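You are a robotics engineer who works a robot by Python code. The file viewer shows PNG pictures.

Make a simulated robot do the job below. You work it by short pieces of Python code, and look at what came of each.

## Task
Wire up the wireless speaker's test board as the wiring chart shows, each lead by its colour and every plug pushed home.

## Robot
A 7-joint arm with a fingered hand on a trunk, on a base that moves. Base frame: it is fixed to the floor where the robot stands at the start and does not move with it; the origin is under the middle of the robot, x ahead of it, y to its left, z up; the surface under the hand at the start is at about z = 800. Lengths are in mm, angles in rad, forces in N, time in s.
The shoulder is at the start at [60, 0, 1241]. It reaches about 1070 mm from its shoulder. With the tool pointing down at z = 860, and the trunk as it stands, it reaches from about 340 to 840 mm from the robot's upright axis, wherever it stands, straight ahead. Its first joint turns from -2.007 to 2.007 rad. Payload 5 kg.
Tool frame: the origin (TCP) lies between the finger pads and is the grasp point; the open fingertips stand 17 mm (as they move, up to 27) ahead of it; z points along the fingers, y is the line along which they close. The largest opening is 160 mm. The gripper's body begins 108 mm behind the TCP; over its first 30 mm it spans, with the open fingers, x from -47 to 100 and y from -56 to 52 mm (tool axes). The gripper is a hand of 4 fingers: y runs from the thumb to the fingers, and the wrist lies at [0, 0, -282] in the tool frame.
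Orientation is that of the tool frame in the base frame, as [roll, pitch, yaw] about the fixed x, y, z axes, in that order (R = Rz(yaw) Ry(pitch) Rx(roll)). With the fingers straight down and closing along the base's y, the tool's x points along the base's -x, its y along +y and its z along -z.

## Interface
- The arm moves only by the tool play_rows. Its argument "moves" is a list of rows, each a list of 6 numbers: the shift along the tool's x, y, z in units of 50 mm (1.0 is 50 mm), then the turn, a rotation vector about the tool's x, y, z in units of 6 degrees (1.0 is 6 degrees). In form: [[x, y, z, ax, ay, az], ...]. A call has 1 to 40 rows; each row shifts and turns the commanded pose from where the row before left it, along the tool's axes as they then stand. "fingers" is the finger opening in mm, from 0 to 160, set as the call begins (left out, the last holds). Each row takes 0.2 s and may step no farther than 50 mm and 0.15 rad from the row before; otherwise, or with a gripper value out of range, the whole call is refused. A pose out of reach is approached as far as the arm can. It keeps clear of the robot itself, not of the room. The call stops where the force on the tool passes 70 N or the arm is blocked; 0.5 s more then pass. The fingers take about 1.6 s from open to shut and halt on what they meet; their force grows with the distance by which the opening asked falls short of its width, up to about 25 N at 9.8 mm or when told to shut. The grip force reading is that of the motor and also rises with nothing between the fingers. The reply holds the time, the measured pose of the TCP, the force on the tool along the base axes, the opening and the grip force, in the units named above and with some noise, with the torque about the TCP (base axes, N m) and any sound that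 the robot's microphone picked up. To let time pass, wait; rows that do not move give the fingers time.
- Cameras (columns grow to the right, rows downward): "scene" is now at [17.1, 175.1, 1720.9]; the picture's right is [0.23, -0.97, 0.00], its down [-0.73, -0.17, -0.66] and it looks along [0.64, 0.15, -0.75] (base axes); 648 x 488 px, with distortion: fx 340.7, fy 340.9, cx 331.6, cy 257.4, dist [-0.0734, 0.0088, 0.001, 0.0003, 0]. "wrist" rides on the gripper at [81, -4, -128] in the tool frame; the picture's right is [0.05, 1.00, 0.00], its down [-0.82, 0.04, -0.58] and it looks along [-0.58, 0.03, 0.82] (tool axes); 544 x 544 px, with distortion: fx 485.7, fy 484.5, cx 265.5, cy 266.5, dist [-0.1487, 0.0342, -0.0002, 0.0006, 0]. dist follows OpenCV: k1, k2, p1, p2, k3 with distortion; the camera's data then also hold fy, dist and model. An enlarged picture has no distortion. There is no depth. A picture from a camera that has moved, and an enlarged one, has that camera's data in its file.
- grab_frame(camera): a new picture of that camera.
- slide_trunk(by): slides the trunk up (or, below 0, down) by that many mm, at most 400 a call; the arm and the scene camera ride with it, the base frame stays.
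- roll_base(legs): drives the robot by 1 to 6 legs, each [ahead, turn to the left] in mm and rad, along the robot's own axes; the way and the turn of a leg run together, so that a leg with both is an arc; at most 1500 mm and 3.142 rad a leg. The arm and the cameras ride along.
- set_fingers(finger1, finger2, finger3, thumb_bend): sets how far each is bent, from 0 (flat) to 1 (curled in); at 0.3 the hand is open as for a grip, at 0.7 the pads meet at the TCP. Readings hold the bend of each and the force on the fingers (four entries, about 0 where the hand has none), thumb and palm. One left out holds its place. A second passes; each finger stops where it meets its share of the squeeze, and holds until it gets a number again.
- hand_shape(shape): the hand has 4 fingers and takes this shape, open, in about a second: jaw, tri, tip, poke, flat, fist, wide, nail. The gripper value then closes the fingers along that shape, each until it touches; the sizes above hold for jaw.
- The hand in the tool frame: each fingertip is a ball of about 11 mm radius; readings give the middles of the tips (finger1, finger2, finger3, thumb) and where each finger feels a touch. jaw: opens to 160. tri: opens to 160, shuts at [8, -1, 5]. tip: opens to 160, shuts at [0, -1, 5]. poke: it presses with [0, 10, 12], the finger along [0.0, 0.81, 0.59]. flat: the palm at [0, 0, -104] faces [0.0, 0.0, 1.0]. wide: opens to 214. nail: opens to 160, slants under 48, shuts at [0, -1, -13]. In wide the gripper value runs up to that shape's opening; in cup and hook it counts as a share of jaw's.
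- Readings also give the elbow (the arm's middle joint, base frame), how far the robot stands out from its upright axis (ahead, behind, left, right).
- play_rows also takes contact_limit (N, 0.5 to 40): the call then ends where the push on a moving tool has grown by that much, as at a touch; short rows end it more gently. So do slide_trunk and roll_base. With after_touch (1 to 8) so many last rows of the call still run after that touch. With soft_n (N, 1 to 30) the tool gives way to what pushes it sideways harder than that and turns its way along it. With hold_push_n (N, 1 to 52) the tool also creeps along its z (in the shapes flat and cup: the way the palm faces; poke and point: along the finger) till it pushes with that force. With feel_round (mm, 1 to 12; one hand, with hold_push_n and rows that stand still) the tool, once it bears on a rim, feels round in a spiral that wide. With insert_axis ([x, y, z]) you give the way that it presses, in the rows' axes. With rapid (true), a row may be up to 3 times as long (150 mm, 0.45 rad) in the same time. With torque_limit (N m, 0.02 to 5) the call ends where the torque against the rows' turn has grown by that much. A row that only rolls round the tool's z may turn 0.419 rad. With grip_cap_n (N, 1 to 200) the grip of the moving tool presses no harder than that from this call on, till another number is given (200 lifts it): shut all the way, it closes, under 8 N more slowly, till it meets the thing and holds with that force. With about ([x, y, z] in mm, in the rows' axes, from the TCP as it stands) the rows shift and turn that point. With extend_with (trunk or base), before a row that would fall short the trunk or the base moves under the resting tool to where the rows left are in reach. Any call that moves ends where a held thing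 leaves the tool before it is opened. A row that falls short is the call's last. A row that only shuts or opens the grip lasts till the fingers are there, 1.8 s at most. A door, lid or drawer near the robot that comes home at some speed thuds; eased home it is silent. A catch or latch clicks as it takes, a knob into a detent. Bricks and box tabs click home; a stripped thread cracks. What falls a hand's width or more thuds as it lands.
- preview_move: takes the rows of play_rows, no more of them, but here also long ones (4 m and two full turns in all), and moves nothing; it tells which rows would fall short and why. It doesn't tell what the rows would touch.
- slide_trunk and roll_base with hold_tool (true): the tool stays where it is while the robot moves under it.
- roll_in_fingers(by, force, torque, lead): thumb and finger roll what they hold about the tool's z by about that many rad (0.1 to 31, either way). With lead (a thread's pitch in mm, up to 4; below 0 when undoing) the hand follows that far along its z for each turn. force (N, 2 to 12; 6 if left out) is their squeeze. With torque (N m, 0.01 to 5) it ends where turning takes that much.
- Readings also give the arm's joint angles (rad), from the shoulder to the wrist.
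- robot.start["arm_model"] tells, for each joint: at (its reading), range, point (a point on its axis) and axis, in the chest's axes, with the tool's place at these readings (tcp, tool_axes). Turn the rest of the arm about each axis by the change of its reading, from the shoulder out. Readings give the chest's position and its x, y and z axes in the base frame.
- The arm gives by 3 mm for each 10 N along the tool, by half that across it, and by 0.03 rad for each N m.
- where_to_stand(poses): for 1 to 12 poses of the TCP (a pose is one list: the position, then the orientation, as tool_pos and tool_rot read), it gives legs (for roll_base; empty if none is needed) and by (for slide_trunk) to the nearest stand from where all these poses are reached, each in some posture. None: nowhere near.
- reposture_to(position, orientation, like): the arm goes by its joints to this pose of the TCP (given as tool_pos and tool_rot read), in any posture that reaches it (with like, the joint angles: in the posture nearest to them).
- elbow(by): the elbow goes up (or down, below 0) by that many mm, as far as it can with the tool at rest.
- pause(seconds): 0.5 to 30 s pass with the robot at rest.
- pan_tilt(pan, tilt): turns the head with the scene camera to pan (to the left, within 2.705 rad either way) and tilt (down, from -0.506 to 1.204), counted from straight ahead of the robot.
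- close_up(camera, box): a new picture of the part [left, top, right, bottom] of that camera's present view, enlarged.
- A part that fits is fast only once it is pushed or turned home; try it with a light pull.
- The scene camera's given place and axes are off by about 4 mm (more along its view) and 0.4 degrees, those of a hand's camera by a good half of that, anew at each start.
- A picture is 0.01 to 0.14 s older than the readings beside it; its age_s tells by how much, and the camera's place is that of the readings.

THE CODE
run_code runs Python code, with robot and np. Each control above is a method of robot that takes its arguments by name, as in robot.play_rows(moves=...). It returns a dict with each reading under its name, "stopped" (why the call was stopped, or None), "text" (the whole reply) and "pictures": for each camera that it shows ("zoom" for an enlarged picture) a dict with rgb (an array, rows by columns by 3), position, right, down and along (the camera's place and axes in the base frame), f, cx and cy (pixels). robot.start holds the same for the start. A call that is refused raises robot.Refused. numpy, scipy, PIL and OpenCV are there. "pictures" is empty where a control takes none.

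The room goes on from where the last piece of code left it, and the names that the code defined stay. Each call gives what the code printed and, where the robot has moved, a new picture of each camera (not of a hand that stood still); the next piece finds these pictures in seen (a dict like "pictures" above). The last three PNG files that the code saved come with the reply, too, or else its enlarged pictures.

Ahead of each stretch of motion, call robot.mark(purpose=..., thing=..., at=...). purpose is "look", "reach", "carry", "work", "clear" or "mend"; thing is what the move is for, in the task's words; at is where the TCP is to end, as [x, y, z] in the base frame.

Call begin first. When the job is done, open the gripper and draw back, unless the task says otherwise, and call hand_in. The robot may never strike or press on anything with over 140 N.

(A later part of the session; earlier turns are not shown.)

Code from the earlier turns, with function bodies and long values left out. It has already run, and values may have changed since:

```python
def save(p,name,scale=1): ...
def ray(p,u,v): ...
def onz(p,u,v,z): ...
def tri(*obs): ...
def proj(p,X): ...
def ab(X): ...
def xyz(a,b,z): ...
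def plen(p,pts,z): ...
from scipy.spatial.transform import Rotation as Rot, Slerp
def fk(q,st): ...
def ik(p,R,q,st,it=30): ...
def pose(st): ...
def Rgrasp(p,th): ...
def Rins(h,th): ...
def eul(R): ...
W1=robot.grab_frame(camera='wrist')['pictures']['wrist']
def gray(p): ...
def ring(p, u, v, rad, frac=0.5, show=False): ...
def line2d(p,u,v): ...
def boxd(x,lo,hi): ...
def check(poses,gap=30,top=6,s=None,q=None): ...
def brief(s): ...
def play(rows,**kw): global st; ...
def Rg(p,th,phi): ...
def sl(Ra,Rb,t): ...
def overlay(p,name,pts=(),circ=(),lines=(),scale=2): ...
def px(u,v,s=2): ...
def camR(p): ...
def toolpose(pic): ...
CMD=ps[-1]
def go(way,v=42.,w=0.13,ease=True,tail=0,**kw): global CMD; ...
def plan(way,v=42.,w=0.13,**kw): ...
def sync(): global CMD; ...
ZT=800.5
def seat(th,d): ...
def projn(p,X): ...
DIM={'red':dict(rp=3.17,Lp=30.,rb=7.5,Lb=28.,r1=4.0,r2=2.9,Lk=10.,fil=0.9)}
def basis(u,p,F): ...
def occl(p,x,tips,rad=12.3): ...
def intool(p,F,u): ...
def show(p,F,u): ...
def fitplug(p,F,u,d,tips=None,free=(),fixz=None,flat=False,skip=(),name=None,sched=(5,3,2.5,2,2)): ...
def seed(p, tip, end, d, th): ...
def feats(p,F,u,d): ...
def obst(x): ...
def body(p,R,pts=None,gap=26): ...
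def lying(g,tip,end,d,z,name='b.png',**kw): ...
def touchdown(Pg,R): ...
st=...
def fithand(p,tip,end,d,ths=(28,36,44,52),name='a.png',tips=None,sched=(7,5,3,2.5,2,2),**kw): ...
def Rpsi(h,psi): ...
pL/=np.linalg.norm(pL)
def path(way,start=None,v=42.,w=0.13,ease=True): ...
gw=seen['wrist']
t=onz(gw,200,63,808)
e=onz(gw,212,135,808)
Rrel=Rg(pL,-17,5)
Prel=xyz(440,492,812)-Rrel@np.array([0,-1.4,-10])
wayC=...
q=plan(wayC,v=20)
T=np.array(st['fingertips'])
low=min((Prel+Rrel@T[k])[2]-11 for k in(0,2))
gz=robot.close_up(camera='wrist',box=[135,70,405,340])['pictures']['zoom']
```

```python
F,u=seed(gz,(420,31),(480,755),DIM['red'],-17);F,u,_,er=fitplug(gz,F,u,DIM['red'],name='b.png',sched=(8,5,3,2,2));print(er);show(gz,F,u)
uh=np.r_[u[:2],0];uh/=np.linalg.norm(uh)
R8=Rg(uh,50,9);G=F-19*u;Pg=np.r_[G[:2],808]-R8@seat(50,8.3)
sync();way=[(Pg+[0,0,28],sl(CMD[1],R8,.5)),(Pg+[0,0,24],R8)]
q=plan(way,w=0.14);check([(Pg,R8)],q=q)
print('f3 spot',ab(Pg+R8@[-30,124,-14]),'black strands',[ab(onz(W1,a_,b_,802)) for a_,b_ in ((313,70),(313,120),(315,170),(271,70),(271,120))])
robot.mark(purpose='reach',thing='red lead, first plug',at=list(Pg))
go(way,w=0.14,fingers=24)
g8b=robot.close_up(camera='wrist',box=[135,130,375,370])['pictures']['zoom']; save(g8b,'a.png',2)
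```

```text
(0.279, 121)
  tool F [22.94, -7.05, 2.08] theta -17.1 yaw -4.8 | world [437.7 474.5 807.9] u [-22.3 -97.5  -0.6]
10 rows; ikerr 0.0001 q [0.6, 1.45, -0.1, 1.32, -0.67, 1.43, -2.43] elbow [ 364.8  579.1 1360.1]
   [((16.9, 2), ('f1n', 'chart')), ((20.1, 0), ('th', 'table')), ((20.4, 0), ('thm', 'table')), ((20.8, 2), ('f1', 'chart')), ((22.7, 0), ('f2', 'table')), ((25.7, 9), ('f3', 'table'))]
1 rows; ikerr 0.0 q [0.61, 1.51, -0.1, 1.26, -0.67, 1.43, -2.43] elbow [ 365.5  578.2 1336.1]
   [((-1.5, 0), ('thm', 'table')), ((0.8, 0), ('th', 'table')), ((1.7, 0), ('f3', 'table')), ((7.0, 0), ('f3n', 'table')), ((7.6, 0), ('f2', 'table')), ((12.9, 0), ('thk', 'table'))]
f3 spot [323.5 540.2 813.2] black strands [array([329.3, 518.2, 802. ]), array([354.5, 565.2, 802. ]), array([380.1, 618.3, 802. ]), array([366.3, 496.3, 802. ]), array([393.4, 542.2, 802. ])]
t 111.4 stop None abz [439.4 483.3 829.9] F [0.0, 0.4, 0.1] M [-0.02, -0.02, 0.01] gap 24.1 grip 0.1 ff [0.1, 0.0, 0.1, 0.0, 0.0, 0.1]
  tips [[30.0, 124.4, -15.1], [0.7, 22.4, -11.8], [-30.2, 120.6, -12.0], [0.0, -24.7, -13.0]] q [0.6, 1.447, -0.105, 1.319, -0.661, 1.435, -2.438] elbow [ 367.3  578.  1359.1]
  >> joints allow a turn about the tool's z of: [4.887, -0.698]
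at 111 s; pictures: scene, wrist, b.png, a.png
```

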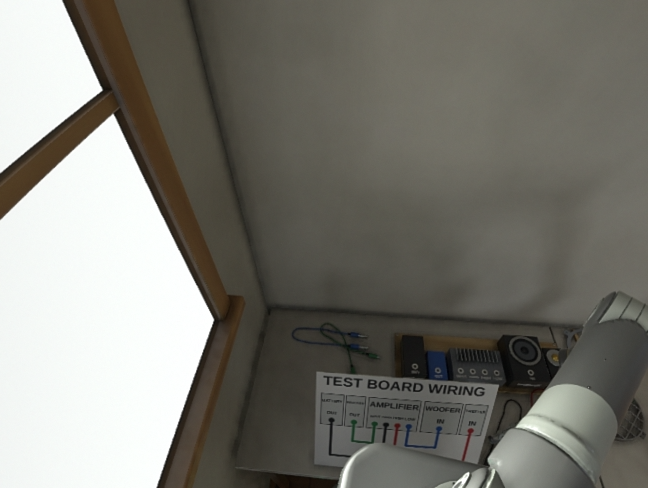

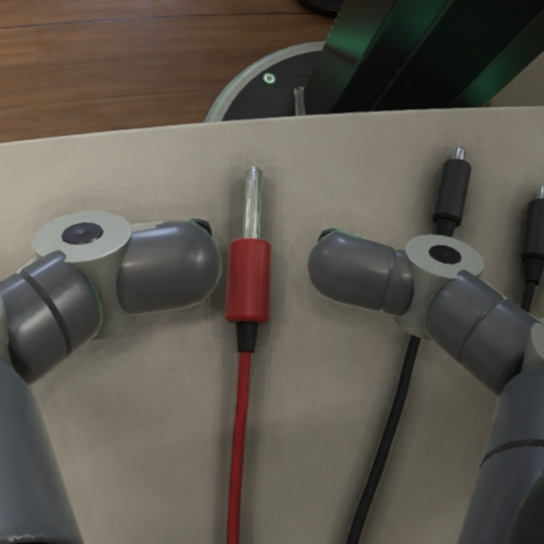

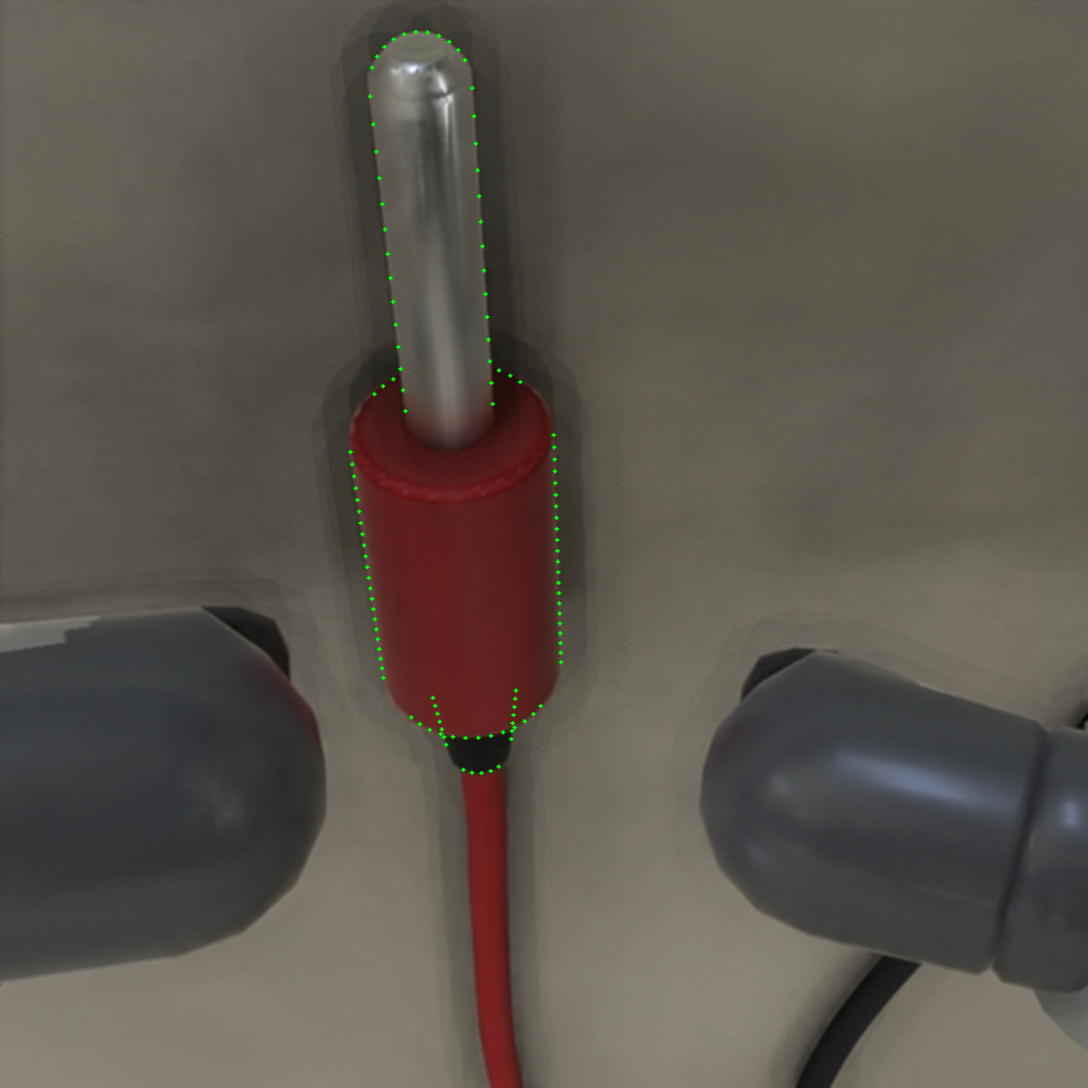

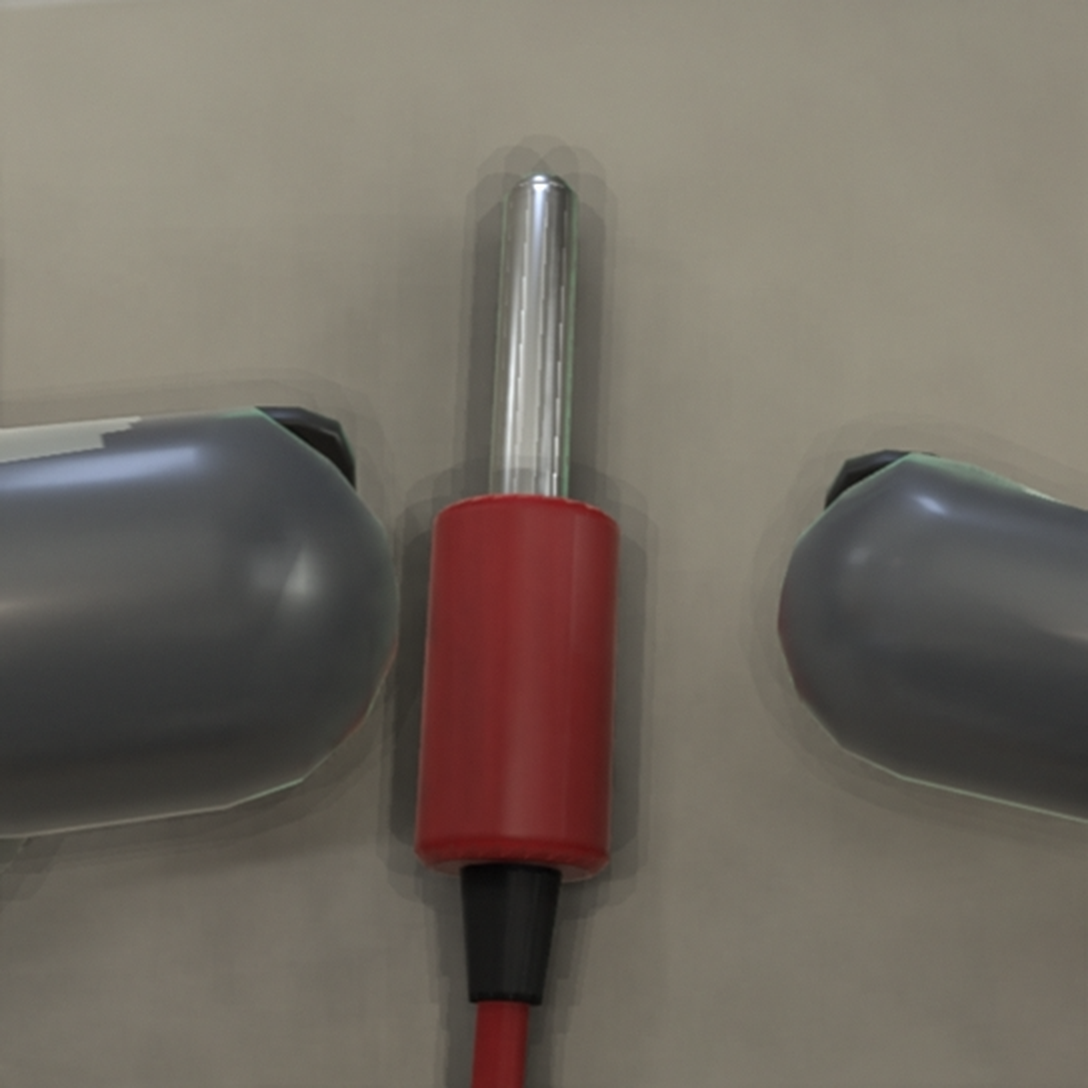

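```python
F,u=lying(g8b,(542,173),(504,1002),DIM['red'],808)
R8=Rg(Rot.from_euler('z',0.5,degrees=True).apply(u),50,9);Pg=F-17.5*u-R8@seat(50,8.3)
touchdown(Pg,R8)
if st['stopped'] and abs(CMD[0][2]-Pg[2])<3:
    play([[0]*6]*1,fingers=0,grip_cap_n=6)
    sync();P8=CMD[0].copy()
    robot.mark(purpose='carry',thing='red lead, first plug, to HIGH',at=list(xyz(329,712,885)))
    go([(P8+[0,0,14],R8),(P8+[0,0,56]-u*25,R8)],v=11,fingers=0,grip_cap_n=16)
g11=robot.close_up(camera='wrist',box=[135,110,375,350])['pictures']['zoom']; save(g11,'a.png',2)
```

```text
len 69.6/69.5 (0.327, 118) [439.1 476.2 808. ] yaw -159.2
t 112.3 stop None abz [437.9 483.2 811.9] F [-0.5, 0.2, 0.2] M [0.02, -0.01, -0.01] gap 24.1 grip 0.0 ff [0.0, 0.0, 0.1, 0.0, 0.0, 0.0]
  tips [[30.0, 124.4, -15.1], [0.7, 22.4, -11.8], [-30.2, 120.6, -12.0], [0.0, -24.7, -13.0]] q [0.602, 1.496, -0.101, 1.269, -0.661, 1.438, -2.436] elbow [ 364.1  579.  1339. ]
  >> joints allow a turn about the tool's z of: [4.887, -0.698]
t 113.6 stop stopped in row 4: the force on the tool changed by as much as was asked; the commanded pose now lies on the row's line, as far along as the tool got abz [438.8 482.9 809.5] F [0.5, -0.2, 0.6] M [-0.05, -0.05, 0.01] gap 24.2 grip 0.1 ff [0.0, 0.1, 0.0, 0.1, 0.9, 0.1]
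  tips [[30.0, 124.4, -15.1], [0.7, 22.4, -11.8], [-30.2, 120.6, -12.0], [0.8, -23.9, -14.3]] q [0.602, 1.504, -0.101, 1.26, -0.661, 1.436, -2.433] elbow [ 367.1  582.1 1335.5]
  >> touch: [-, -, -, [-11.0, -50.3, -10.6]]
  >> joints allow a turn about the tool's z of: [4.887, -0.698]
  >> stopped in row 4: the force on the tool changed by as much as was asked; the commanded pose now lies on the row's line, as far along as the tool got
[438.  484.  807.5] [439.4 483.2 807.6]
t 115.0 stop None abz [437.7 484.3 808.7] F [0.8, 2.1, 2.8] M [0.31, 0.04, -0.04] gap 7.5 grip 4.7 ff [0.0, 4.4, 2.0, 0.0, 4.3, 0.0]
  tips [[30.2, 115.1, -5.1], [0.9, 12.1, -12.3], [-29.8, 116.4, -6.9], [-0.4, -17.8, -13.8]] q [0.602, 1.499, -0.099, 1.269, -0.658, 1.428, -2.428] elbow [ 366.1  577.8 1341.2]
  >> mean force: [0.09, 0.24, 0.6]
  >> touch: [-, [-1.5, 5.3, -4.2], [-37.1, 115.2, -2.2], [-3.9, -8.8, -5.9]]
  >> joints allow a turn about the tool's z of: [4.887, -0.698]
t 117.2 stop None abz [444.4 508.7 864.4] F [0.7, -1.3, -0.1] M [0.02, 0.0, 0.0] gap 5.0 grip 7.6 ff [0.0, 6.8, 0.1, 0.1, 6.8, 0.0]
  tips [[29.5, 94.7, 3.7], [0.1, 13.2, -10.7], [-30.3, 97.4, 4.1], [0.3, -17.3, -13.3]] q [0.576, 1.389, -0.101, 1.316, -0.681, 1.51, -2.47] elbow [ 354.2  583.5 1381.8]
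  >> touch: [-, [-2.0, 5.1, -2.6], -, [-4.4, -9.4, -3.4]]
  >> joints allow a turn about the tool's z of: [5.061, -0.698]
at 117 s; pictures: scene, wrist, b.png, a.png
```

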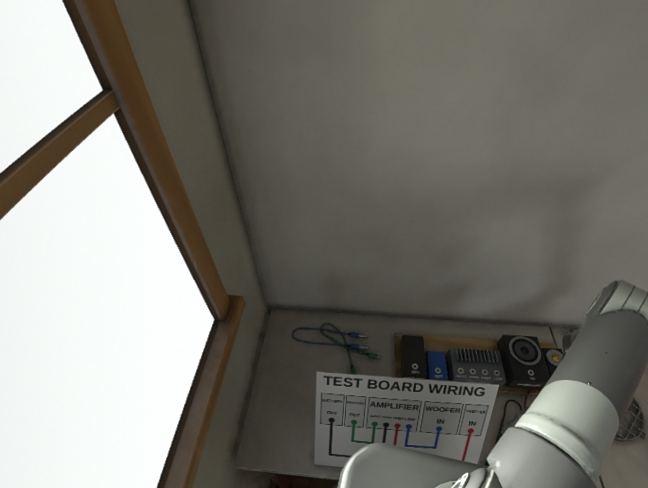

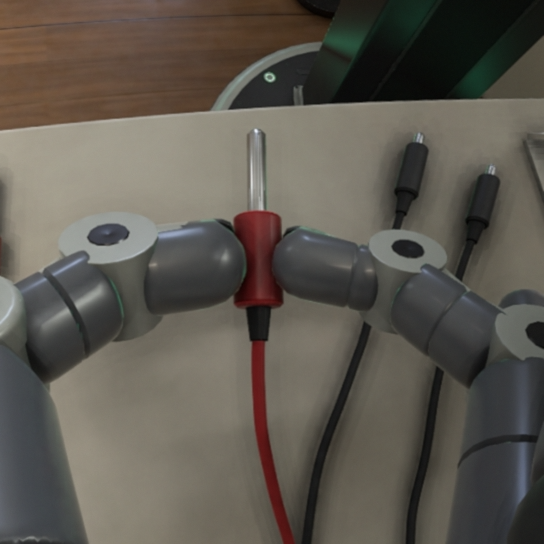

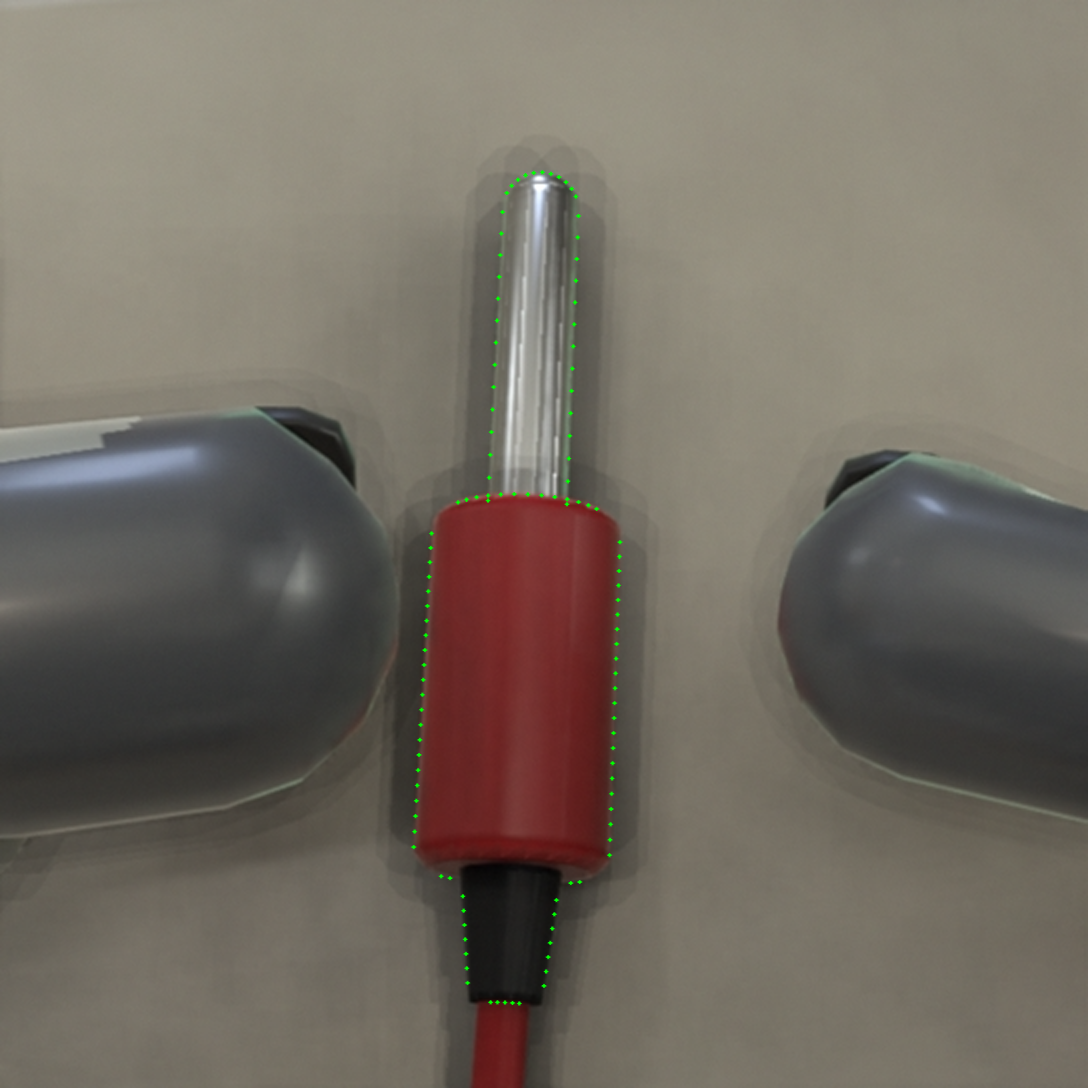

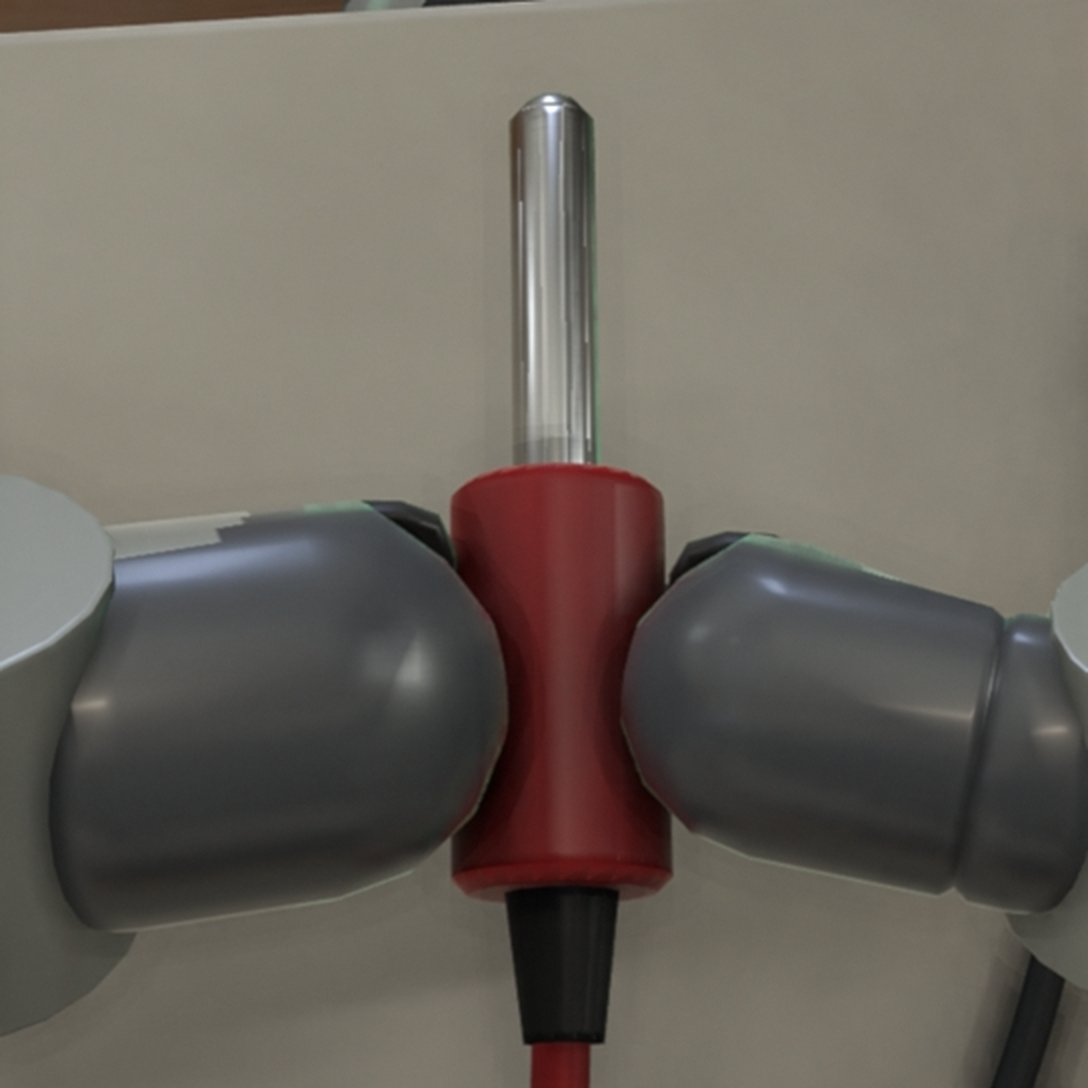

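```python
Ft,ut=fithand(g11,(551,92),(561,1044),DIM['red'],ths=(42,48),name='b.png')
st=robot.set_fingers(finger1=0,finger3=0.785);brief(st)
for k in range(6):
    if st['bend'][2]>0.772:break
    st=robot.pause(seconds=0.7);print(st['bend'],st['fingertips'],st['finger forces'])
brief(st)
g12=robot.close_up(camera='wrist',box=[125,110,395,380])['pictures']['zoom']; save(g12,'a.png',2)
```

```text
42 (0.355, 85)  tool F [5.39, -3.15, 6.28] theta 47.0 yaw -2.9 | world [443.3 497.3 864. ] u [-15.8 -98.6   4.7]
48 (0.357, 85)  tool F [5.39, -3.15, 6.28] theta 47.0 yaw -2.9 | world [443.3 497.3 864. ] u [-15.8 -98.6   4.7]
t 118.4 stop None abz [444.4 508.5 864.1] F [-0.1, 0.0, 0.1] M [-0.01, -0.02, -0.01] gap 129.6 grip 6.9 ff [0.0, 6.7, 0.0, 0.0, 6.7, 0.1]
  tips [[30.8, 122.9, -14.1], [0.1, 13.2, -10.7], [-30.5, 70.2, 13.1], [0.3, -17.3, -13.3]] q [0.576, 1.391, -0.101, 1.316, -0.681, 1.51, -2.47] elbow [ 354.2  583.5 1381.8]
  >> mean force: [-0.05, -0.09, -0.08]
  >> touch: [-, [-2.0, 5.1, -3.1], -, [-3.2, -9.1, -2.5]]
[0.0, 0.73, 0.4, 0.59] [[30.2, 126.5, -16.2], [0.1, 13.2, -10.7], [-29.8, 68.1, 13.3], [0.3, -17.3, -13.3]] [0.0, 6.8, 0.0, 0.1, 6.8, 0.0]
[0.0, 0.73, 0.4, 0.59] [[30.2, 126.5, -16.2], [0.1, 13.2, -10.7], [-29.8, 68.1, 13.3], [0.3, -17.3, -13.3]] [0.1, 6.7, 0.0, 0.0, 6.8, 0.0]
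[0.0, 0.73, 0.4, 0.59] [[30.2, 126.5, -16.2], [0.1, 13.2, -10.7], [-29.8, 68.1, 13.3], [0.3, -17.3, -13.3]] [0.0, 6.8, 0.0, 0.0, 6.7, 0.0]
[0.0, 0.73, 0.4, 0.59] [[30.2, 126.5, -16.2], [0.1, 13.2, -10.7], [-29.8, 68.1, 13.3], [0.3, -17.3, -13.3]] [0.1, 6.8, 0.1, 0.0, 6.8, 0.0]
[0.0, 0.73, 0.4, 0.59] [[30.2, 126.5, -16.2], [0.1, 13.2, -10.7], [-29.8, 68.1, 13.3], [0.3, -17.3, -13.3]] [0.0, 6.7, 0.1, 0.1, 6.7, 0.0]
[0.0, 0.73, 0.4, 0.59] [[30.2, 126.5, -16.2], [0.1, 13.2, -10.7], [-29.8, 68.1, 13.3], [0.3, -17.3, -13.3]] [0.1, 6.8, 0.1, 0.0, 6.8, 0.0]
t 122.6 stop None abz [444.4 508.5 864.1] F [0.1, -0.7, -0.6] M [0.04, 0.02, 0.0] gap 132.1 grip 7.0 ff [0.1, 6.8, 0.1, 0.0, 6.8, 0.0]
  tips [[30.2, 126.5, -16.2], [0.1, 13.2, -10.7], [-29.8, 68.1, 13.3], [0.3, -17.3, -13.3]] q [0.576, 1.391, -0.101, 1.316, -0.681, 1.51, -2.47] elbow [ 354.2  583.5 1381.8]
  >> mean force: [0.08, 0.07, -0.37]
  >> touch: [-, [-2.7, 5.2, -2.7], -, [-4.4, -9.0, -3.1]]
at 123 s; pictures: scene, wrist, b.png, a.png
```

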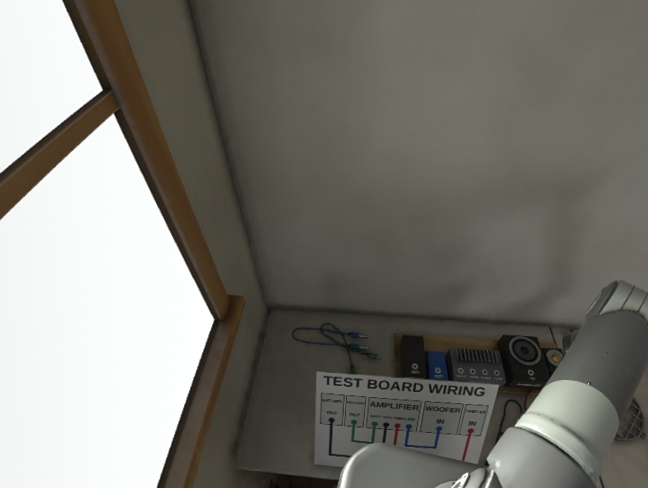

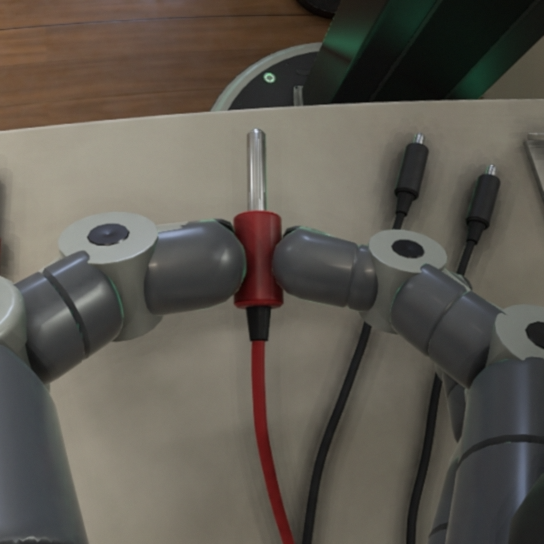

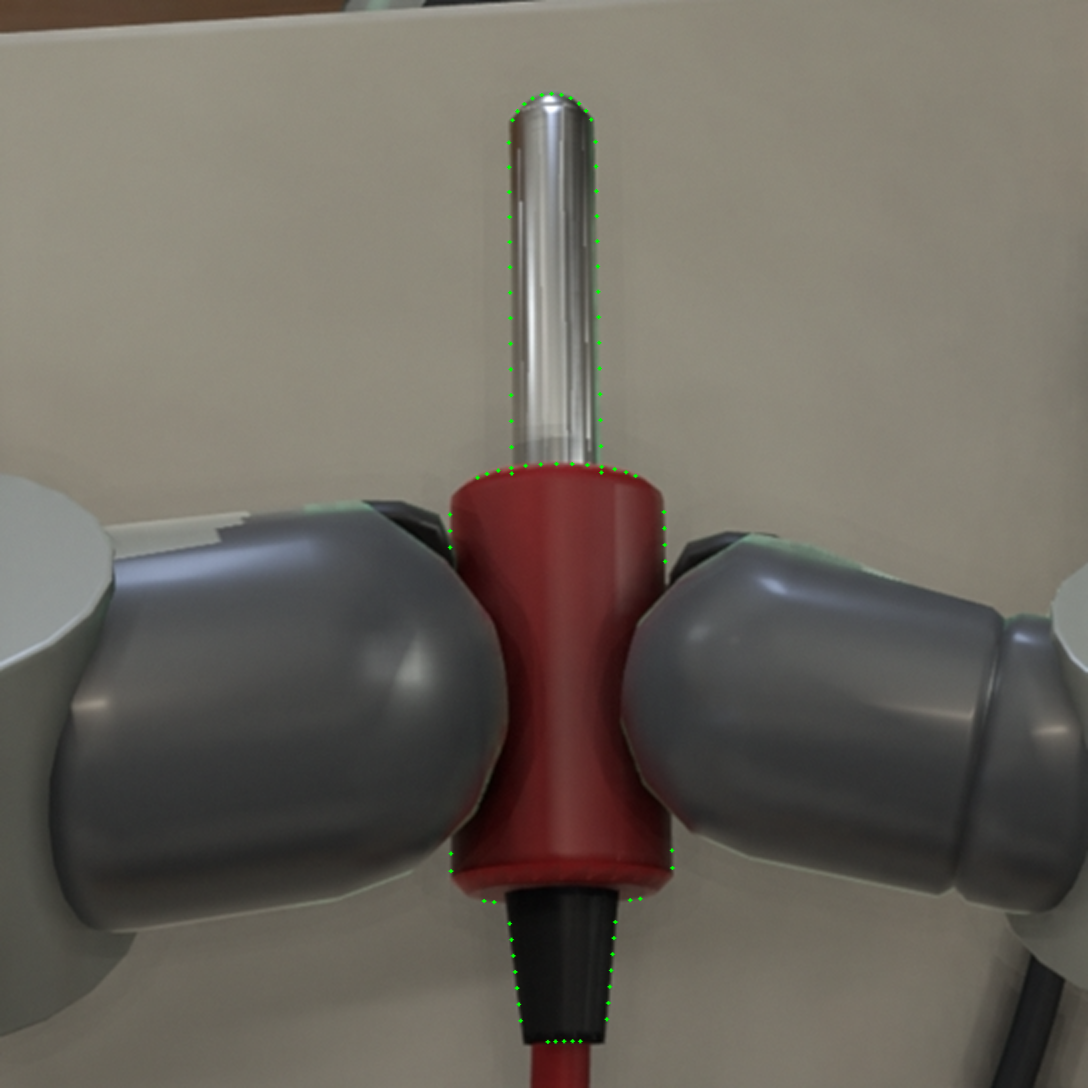

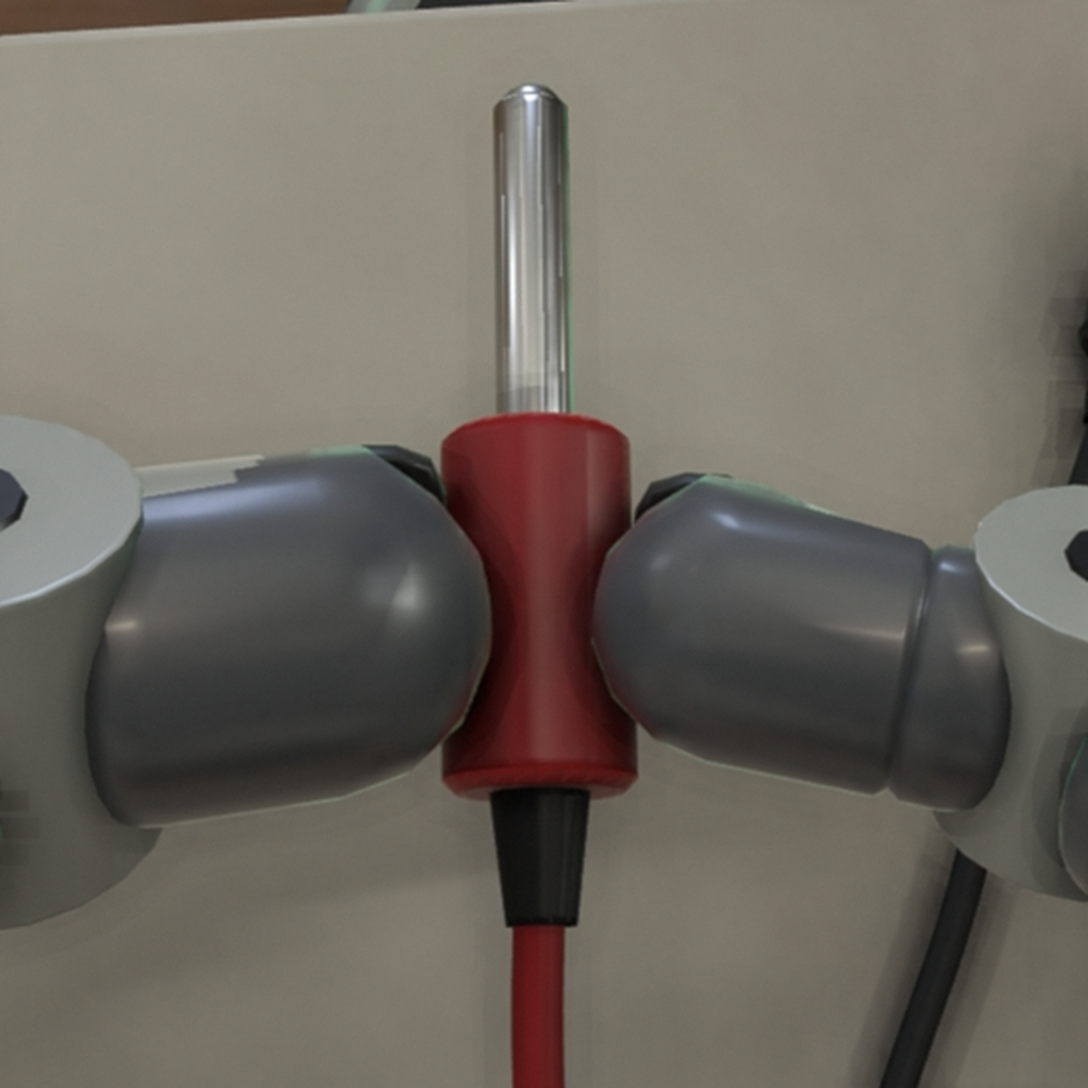

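```python
for k in range(4):
    b0=st['bend'][2]
    st=robot.set_fingers(finger3=0.785);print(st['time'],st['bend'],st['fingertips'],st['finger forces'])
    if st['bend'][2]>0.765 or st['bend'][2]-b0<0.01:break
g12=robot.close_up(camera='wrist',box=[125,110,395,380])['pictures']['zoom']; save(g12,'a.png',2)
```

```text
123.7 [0.0, 0.73, 0.51, 0.59] [[30.2, 126.5, -16.2], [0.1, 13.2, -10.7], [-29.5, 44.5, 14.5], [0.3, -17.3, -13.3]] [0.1, 6.8, 0.0, 0.1, 6.8, 0.0]
125.0 [0.0, 0.74, 0.68, 0.57] [[30.2, 126.5, -16.2], [-0.6, 10.2, -11.7], [-30.0, 13.1, 8.5], [-0.5, -15.5, -15.1]] [0.1, 4.2, 0.0, 0.0, 4.1, 0.1]
126.3 [0.0, 0.76, 0.76, 0.57] [[30.2, 126.5, -16.2], [0.7, 6.1, -13.8], [-30.1, -3.4, -2.7], [-0.5, -15.5, -15.1]] [0.0, 0.0, 0.0, 0.0, 0.0, 0.1]
127.3 [0.0, 0.76, 0.78, 0.57] [[30.2, 126.5, -16.2], [0.7, 6.1, -13.8], [-30.0, -6.0, -6.2], [-0.5, -15.5, -15.1]] [0.0, 0.0, 0.0, 0.0, 0.1, 0.1]
at 127 s; pictures: scene, wrist, a.png
```

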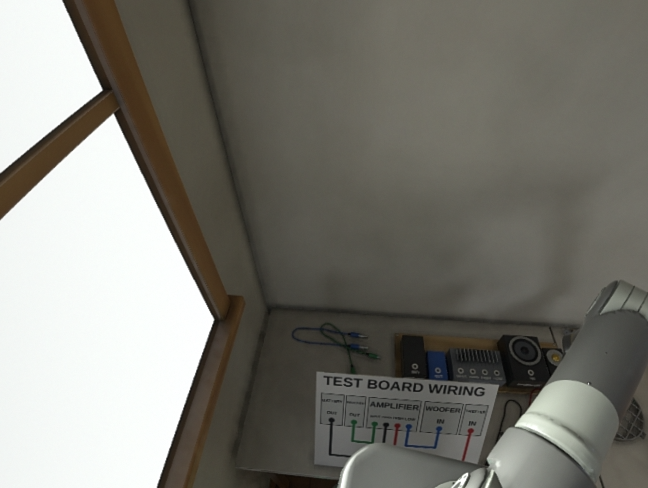

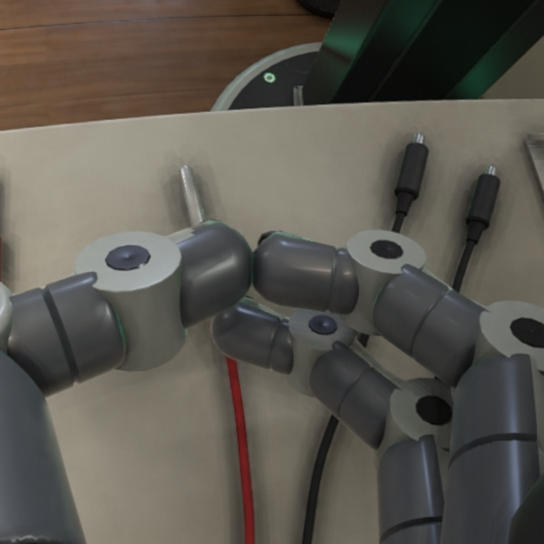

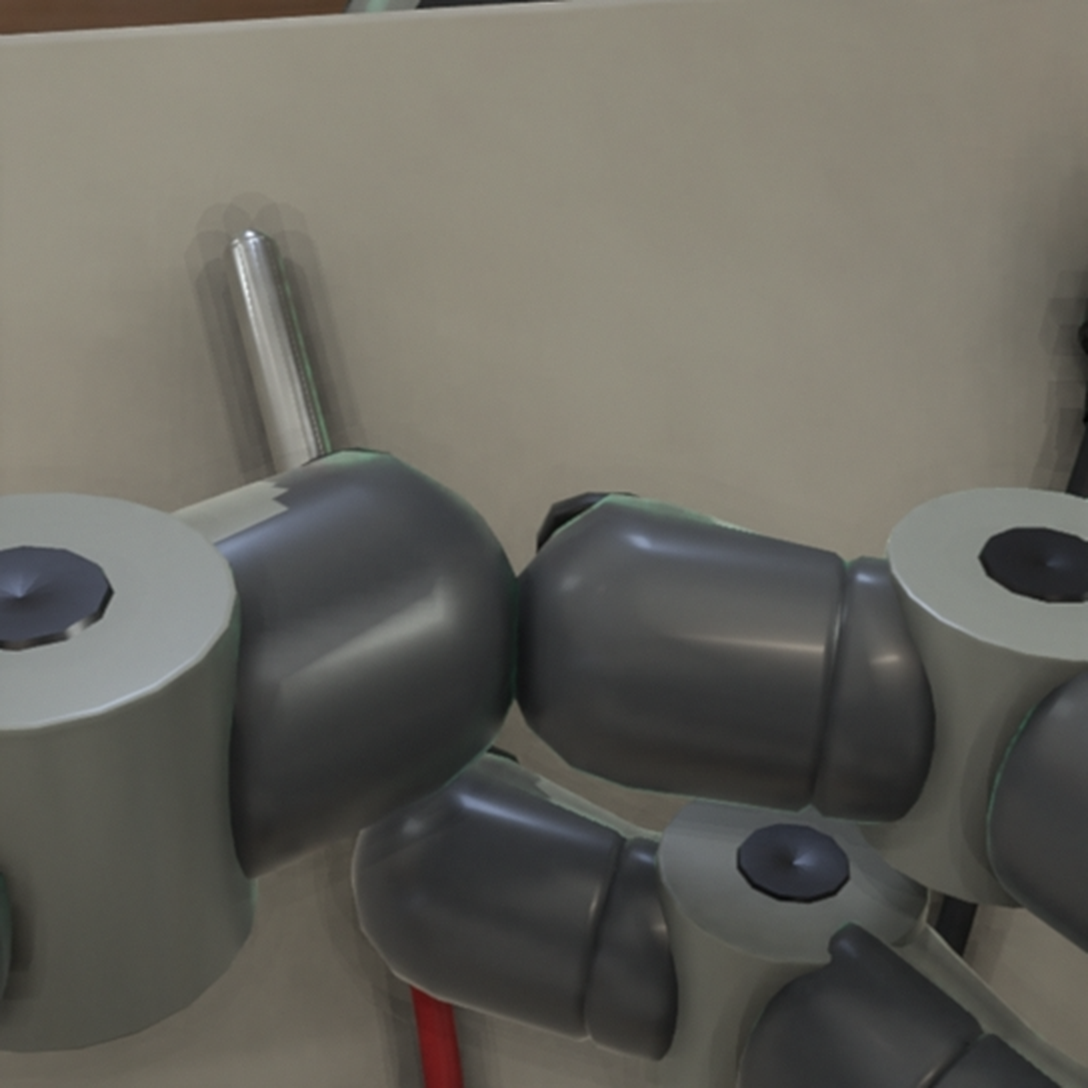

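```python
t=onz(g12,*px(249,229),806);m=onz(g12,*px(302,465),807);u=(t-m)/np.linalg.norm(t-m);u[2]=0;print(ab(t),ab(u*100))
G=t-(30.6+19.5)*u;R8=Rg(u,50,9);Pg=np.r_[G[:2],808]-R8@seat(50,8.3)
sync();way=[(Pg+[0,0,52],R8)]
q=plan(way);check([(Pg,R8)],q=q);print('f3 spot',ab(Pg+R8@[-30,124,-14]))
robot.mark(purpose='mend',thing='red lead, first plug',at=list(Pg))
go(way,v=10,w=0.06,fingers=25)
g8b=robot.close_up(camera='wrist',box=[135,130,375,370])['pictures']['zoom']; save(g8b,'a.png',2)
```

```text
[457.5 449.2 806. ] [  5.5 -99.8   0. ]
4 rows; ikerr 0.0 q [0.5, 1.35, -0.12, 1.46, -0.77, 1.32, -2.45] elbow [ 334.9  602.1 1395. ]
   [((31.8, 0), ('f1n', 'chart')), ((33.9, 0), ('f1', 'chart')), ((36.1, 3), ('f3n', 'chart')), ((39.5, 3), ('f3', 'chart')), ((48.1, 0), ('hand', 'woofer')), ((50.5, 3), ('thm', 'table'))]
1 rows; ikerr 0.0 q [0.51, 1.48, -0.11, 1.34, -0.77, 1.32, -2.44] elbow [ 338.6  602.6 1344.5]
   [((-1.5, 0), ('thm', 'table')), ((0.8, 0), ('th', 'table')), ((1.7, 0), ('f3', 'table')), ((7.0, 0), ('f3n', 'table')), ((7.6, 0), ('f2', 'table')), ((12.9, 0), ('thk', 'table'))]
f3 spot [327.8 511.7 813.2]
t 129.0 stop None abz [455.6 491.2 860.7] F [0.0, 0.5, -1.0] M [0.0, 0.01, 0.02] gap 25.2 grip 0.0 ff [0.1, 0.0, 0.0, 0.1, 0.1, 0.0]
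  tips [[29.4, 122.4, -12.9], [0.0, 23.4, -12.4], [-29.6, 120.5, -10.6], [-0.3, -25.0, -13.8]] q [0.501, 1.354, -0.12, 1.45, -0.777, 1.325, -2.457] elbow [ 334.   602.9 1394.1]
  >> joints allow a turn about the tool's z of: [5.236, -0.698]
at 129 s; pictures: scene, wrist, a.png
```

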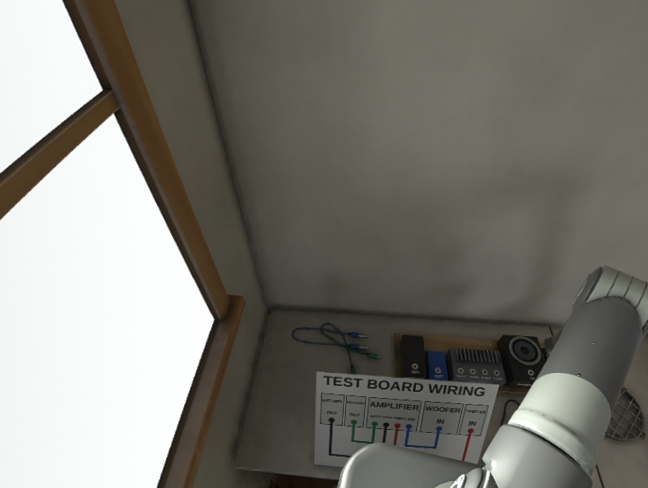

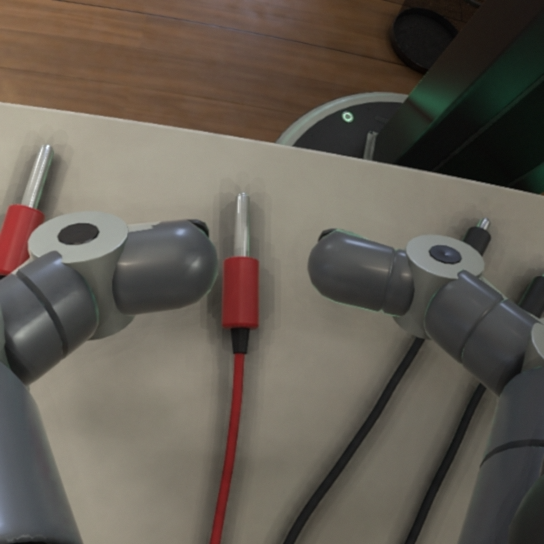

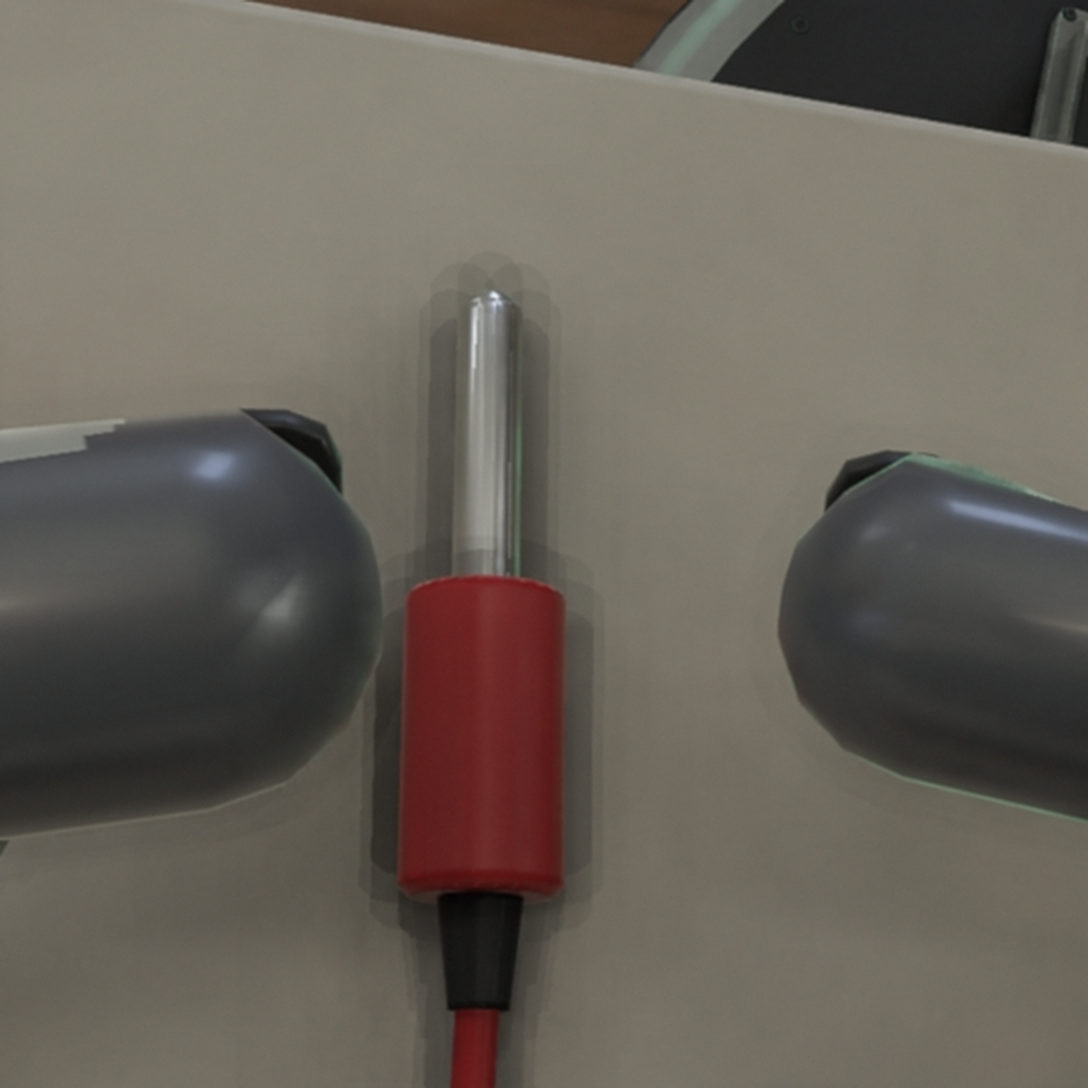

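```python
F,u=lying(g8b,(491,290),(478,1009),DIM['red'],808)
R8=Rg(Rot.from_euler('z',-2,degrees=True).apply(u),48,9.5);Pg=F-22*u-R8@seat(48,8.3)
touchdown(Pg,R8)
g9=robot.close_up(camera='wrist',box=[135,110,375,350])['pictures']['zoom']; save(g9,'a.png',2)
```

```text
len 69.5/69.5 (0.347, 117) [457.5 482.6 808. ] yaw -141.1
t 130.5 stop None abz [454.8 494.4 810. ] F [-0.6, -0.7, 0.4] M [0.02, -0.03, -0.02] gap 25.2 grip 0.0 ff [0.0, 0.1, 0.0, 0.1, 0.0, 0.0]
  tips [[29.4, 122.4, -12.9], [0.0, 23.4, -12.4], [-30.3, 124.7, -15.5], [-0.3, -25.0, -13.8]] q [0.522, 1.459, -0.103, 1.353, -0.759, 1.292, -2.438] elbow [ 343.2  600.1 1351.2]
  >> joints allow a turn about the tool's z of: [5.061, -0.698]
t 131.9 stop stopped in row 5: the force on the tool changed by as much as was asked; the commanded pose now lies on the row's line, as far along as the tool got abz [454.1 494.7 807.7] F [-0.4, -0.8, 1.6] M [-0.03, -0.05, -0.02] gap 24.9 grip 0.1 ff [0.1, 0.0, 0.0, 0.0, 1.7, 0.0]
  tips [[29.4, 122.4, -12.9], [0.0, 23.4, -12.4], [-30.3, 124.7, -15.5], [-0.3, -25.0, -13.8]] q [0.522, 1.464, -0.103, 1.349, -0.759, 1.286, -2.433] elbow [ 340.4  599.7 1353.5]
  >> touch: [-, -, -, [-8.0, -25.8, -1.9]]
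  >> joints allow a turn about the tool's z of: [5.061, -0.698]
  >> stopped in row 5: the force on the tool changed by as much as was asked; the commanded pose now lies on the row's line, as far along as the tool got
[454.4 494.2 807.2] [454.7 494.2 807.3]
at 132 s; pictures: scene, wrist, b.png, a.png
```

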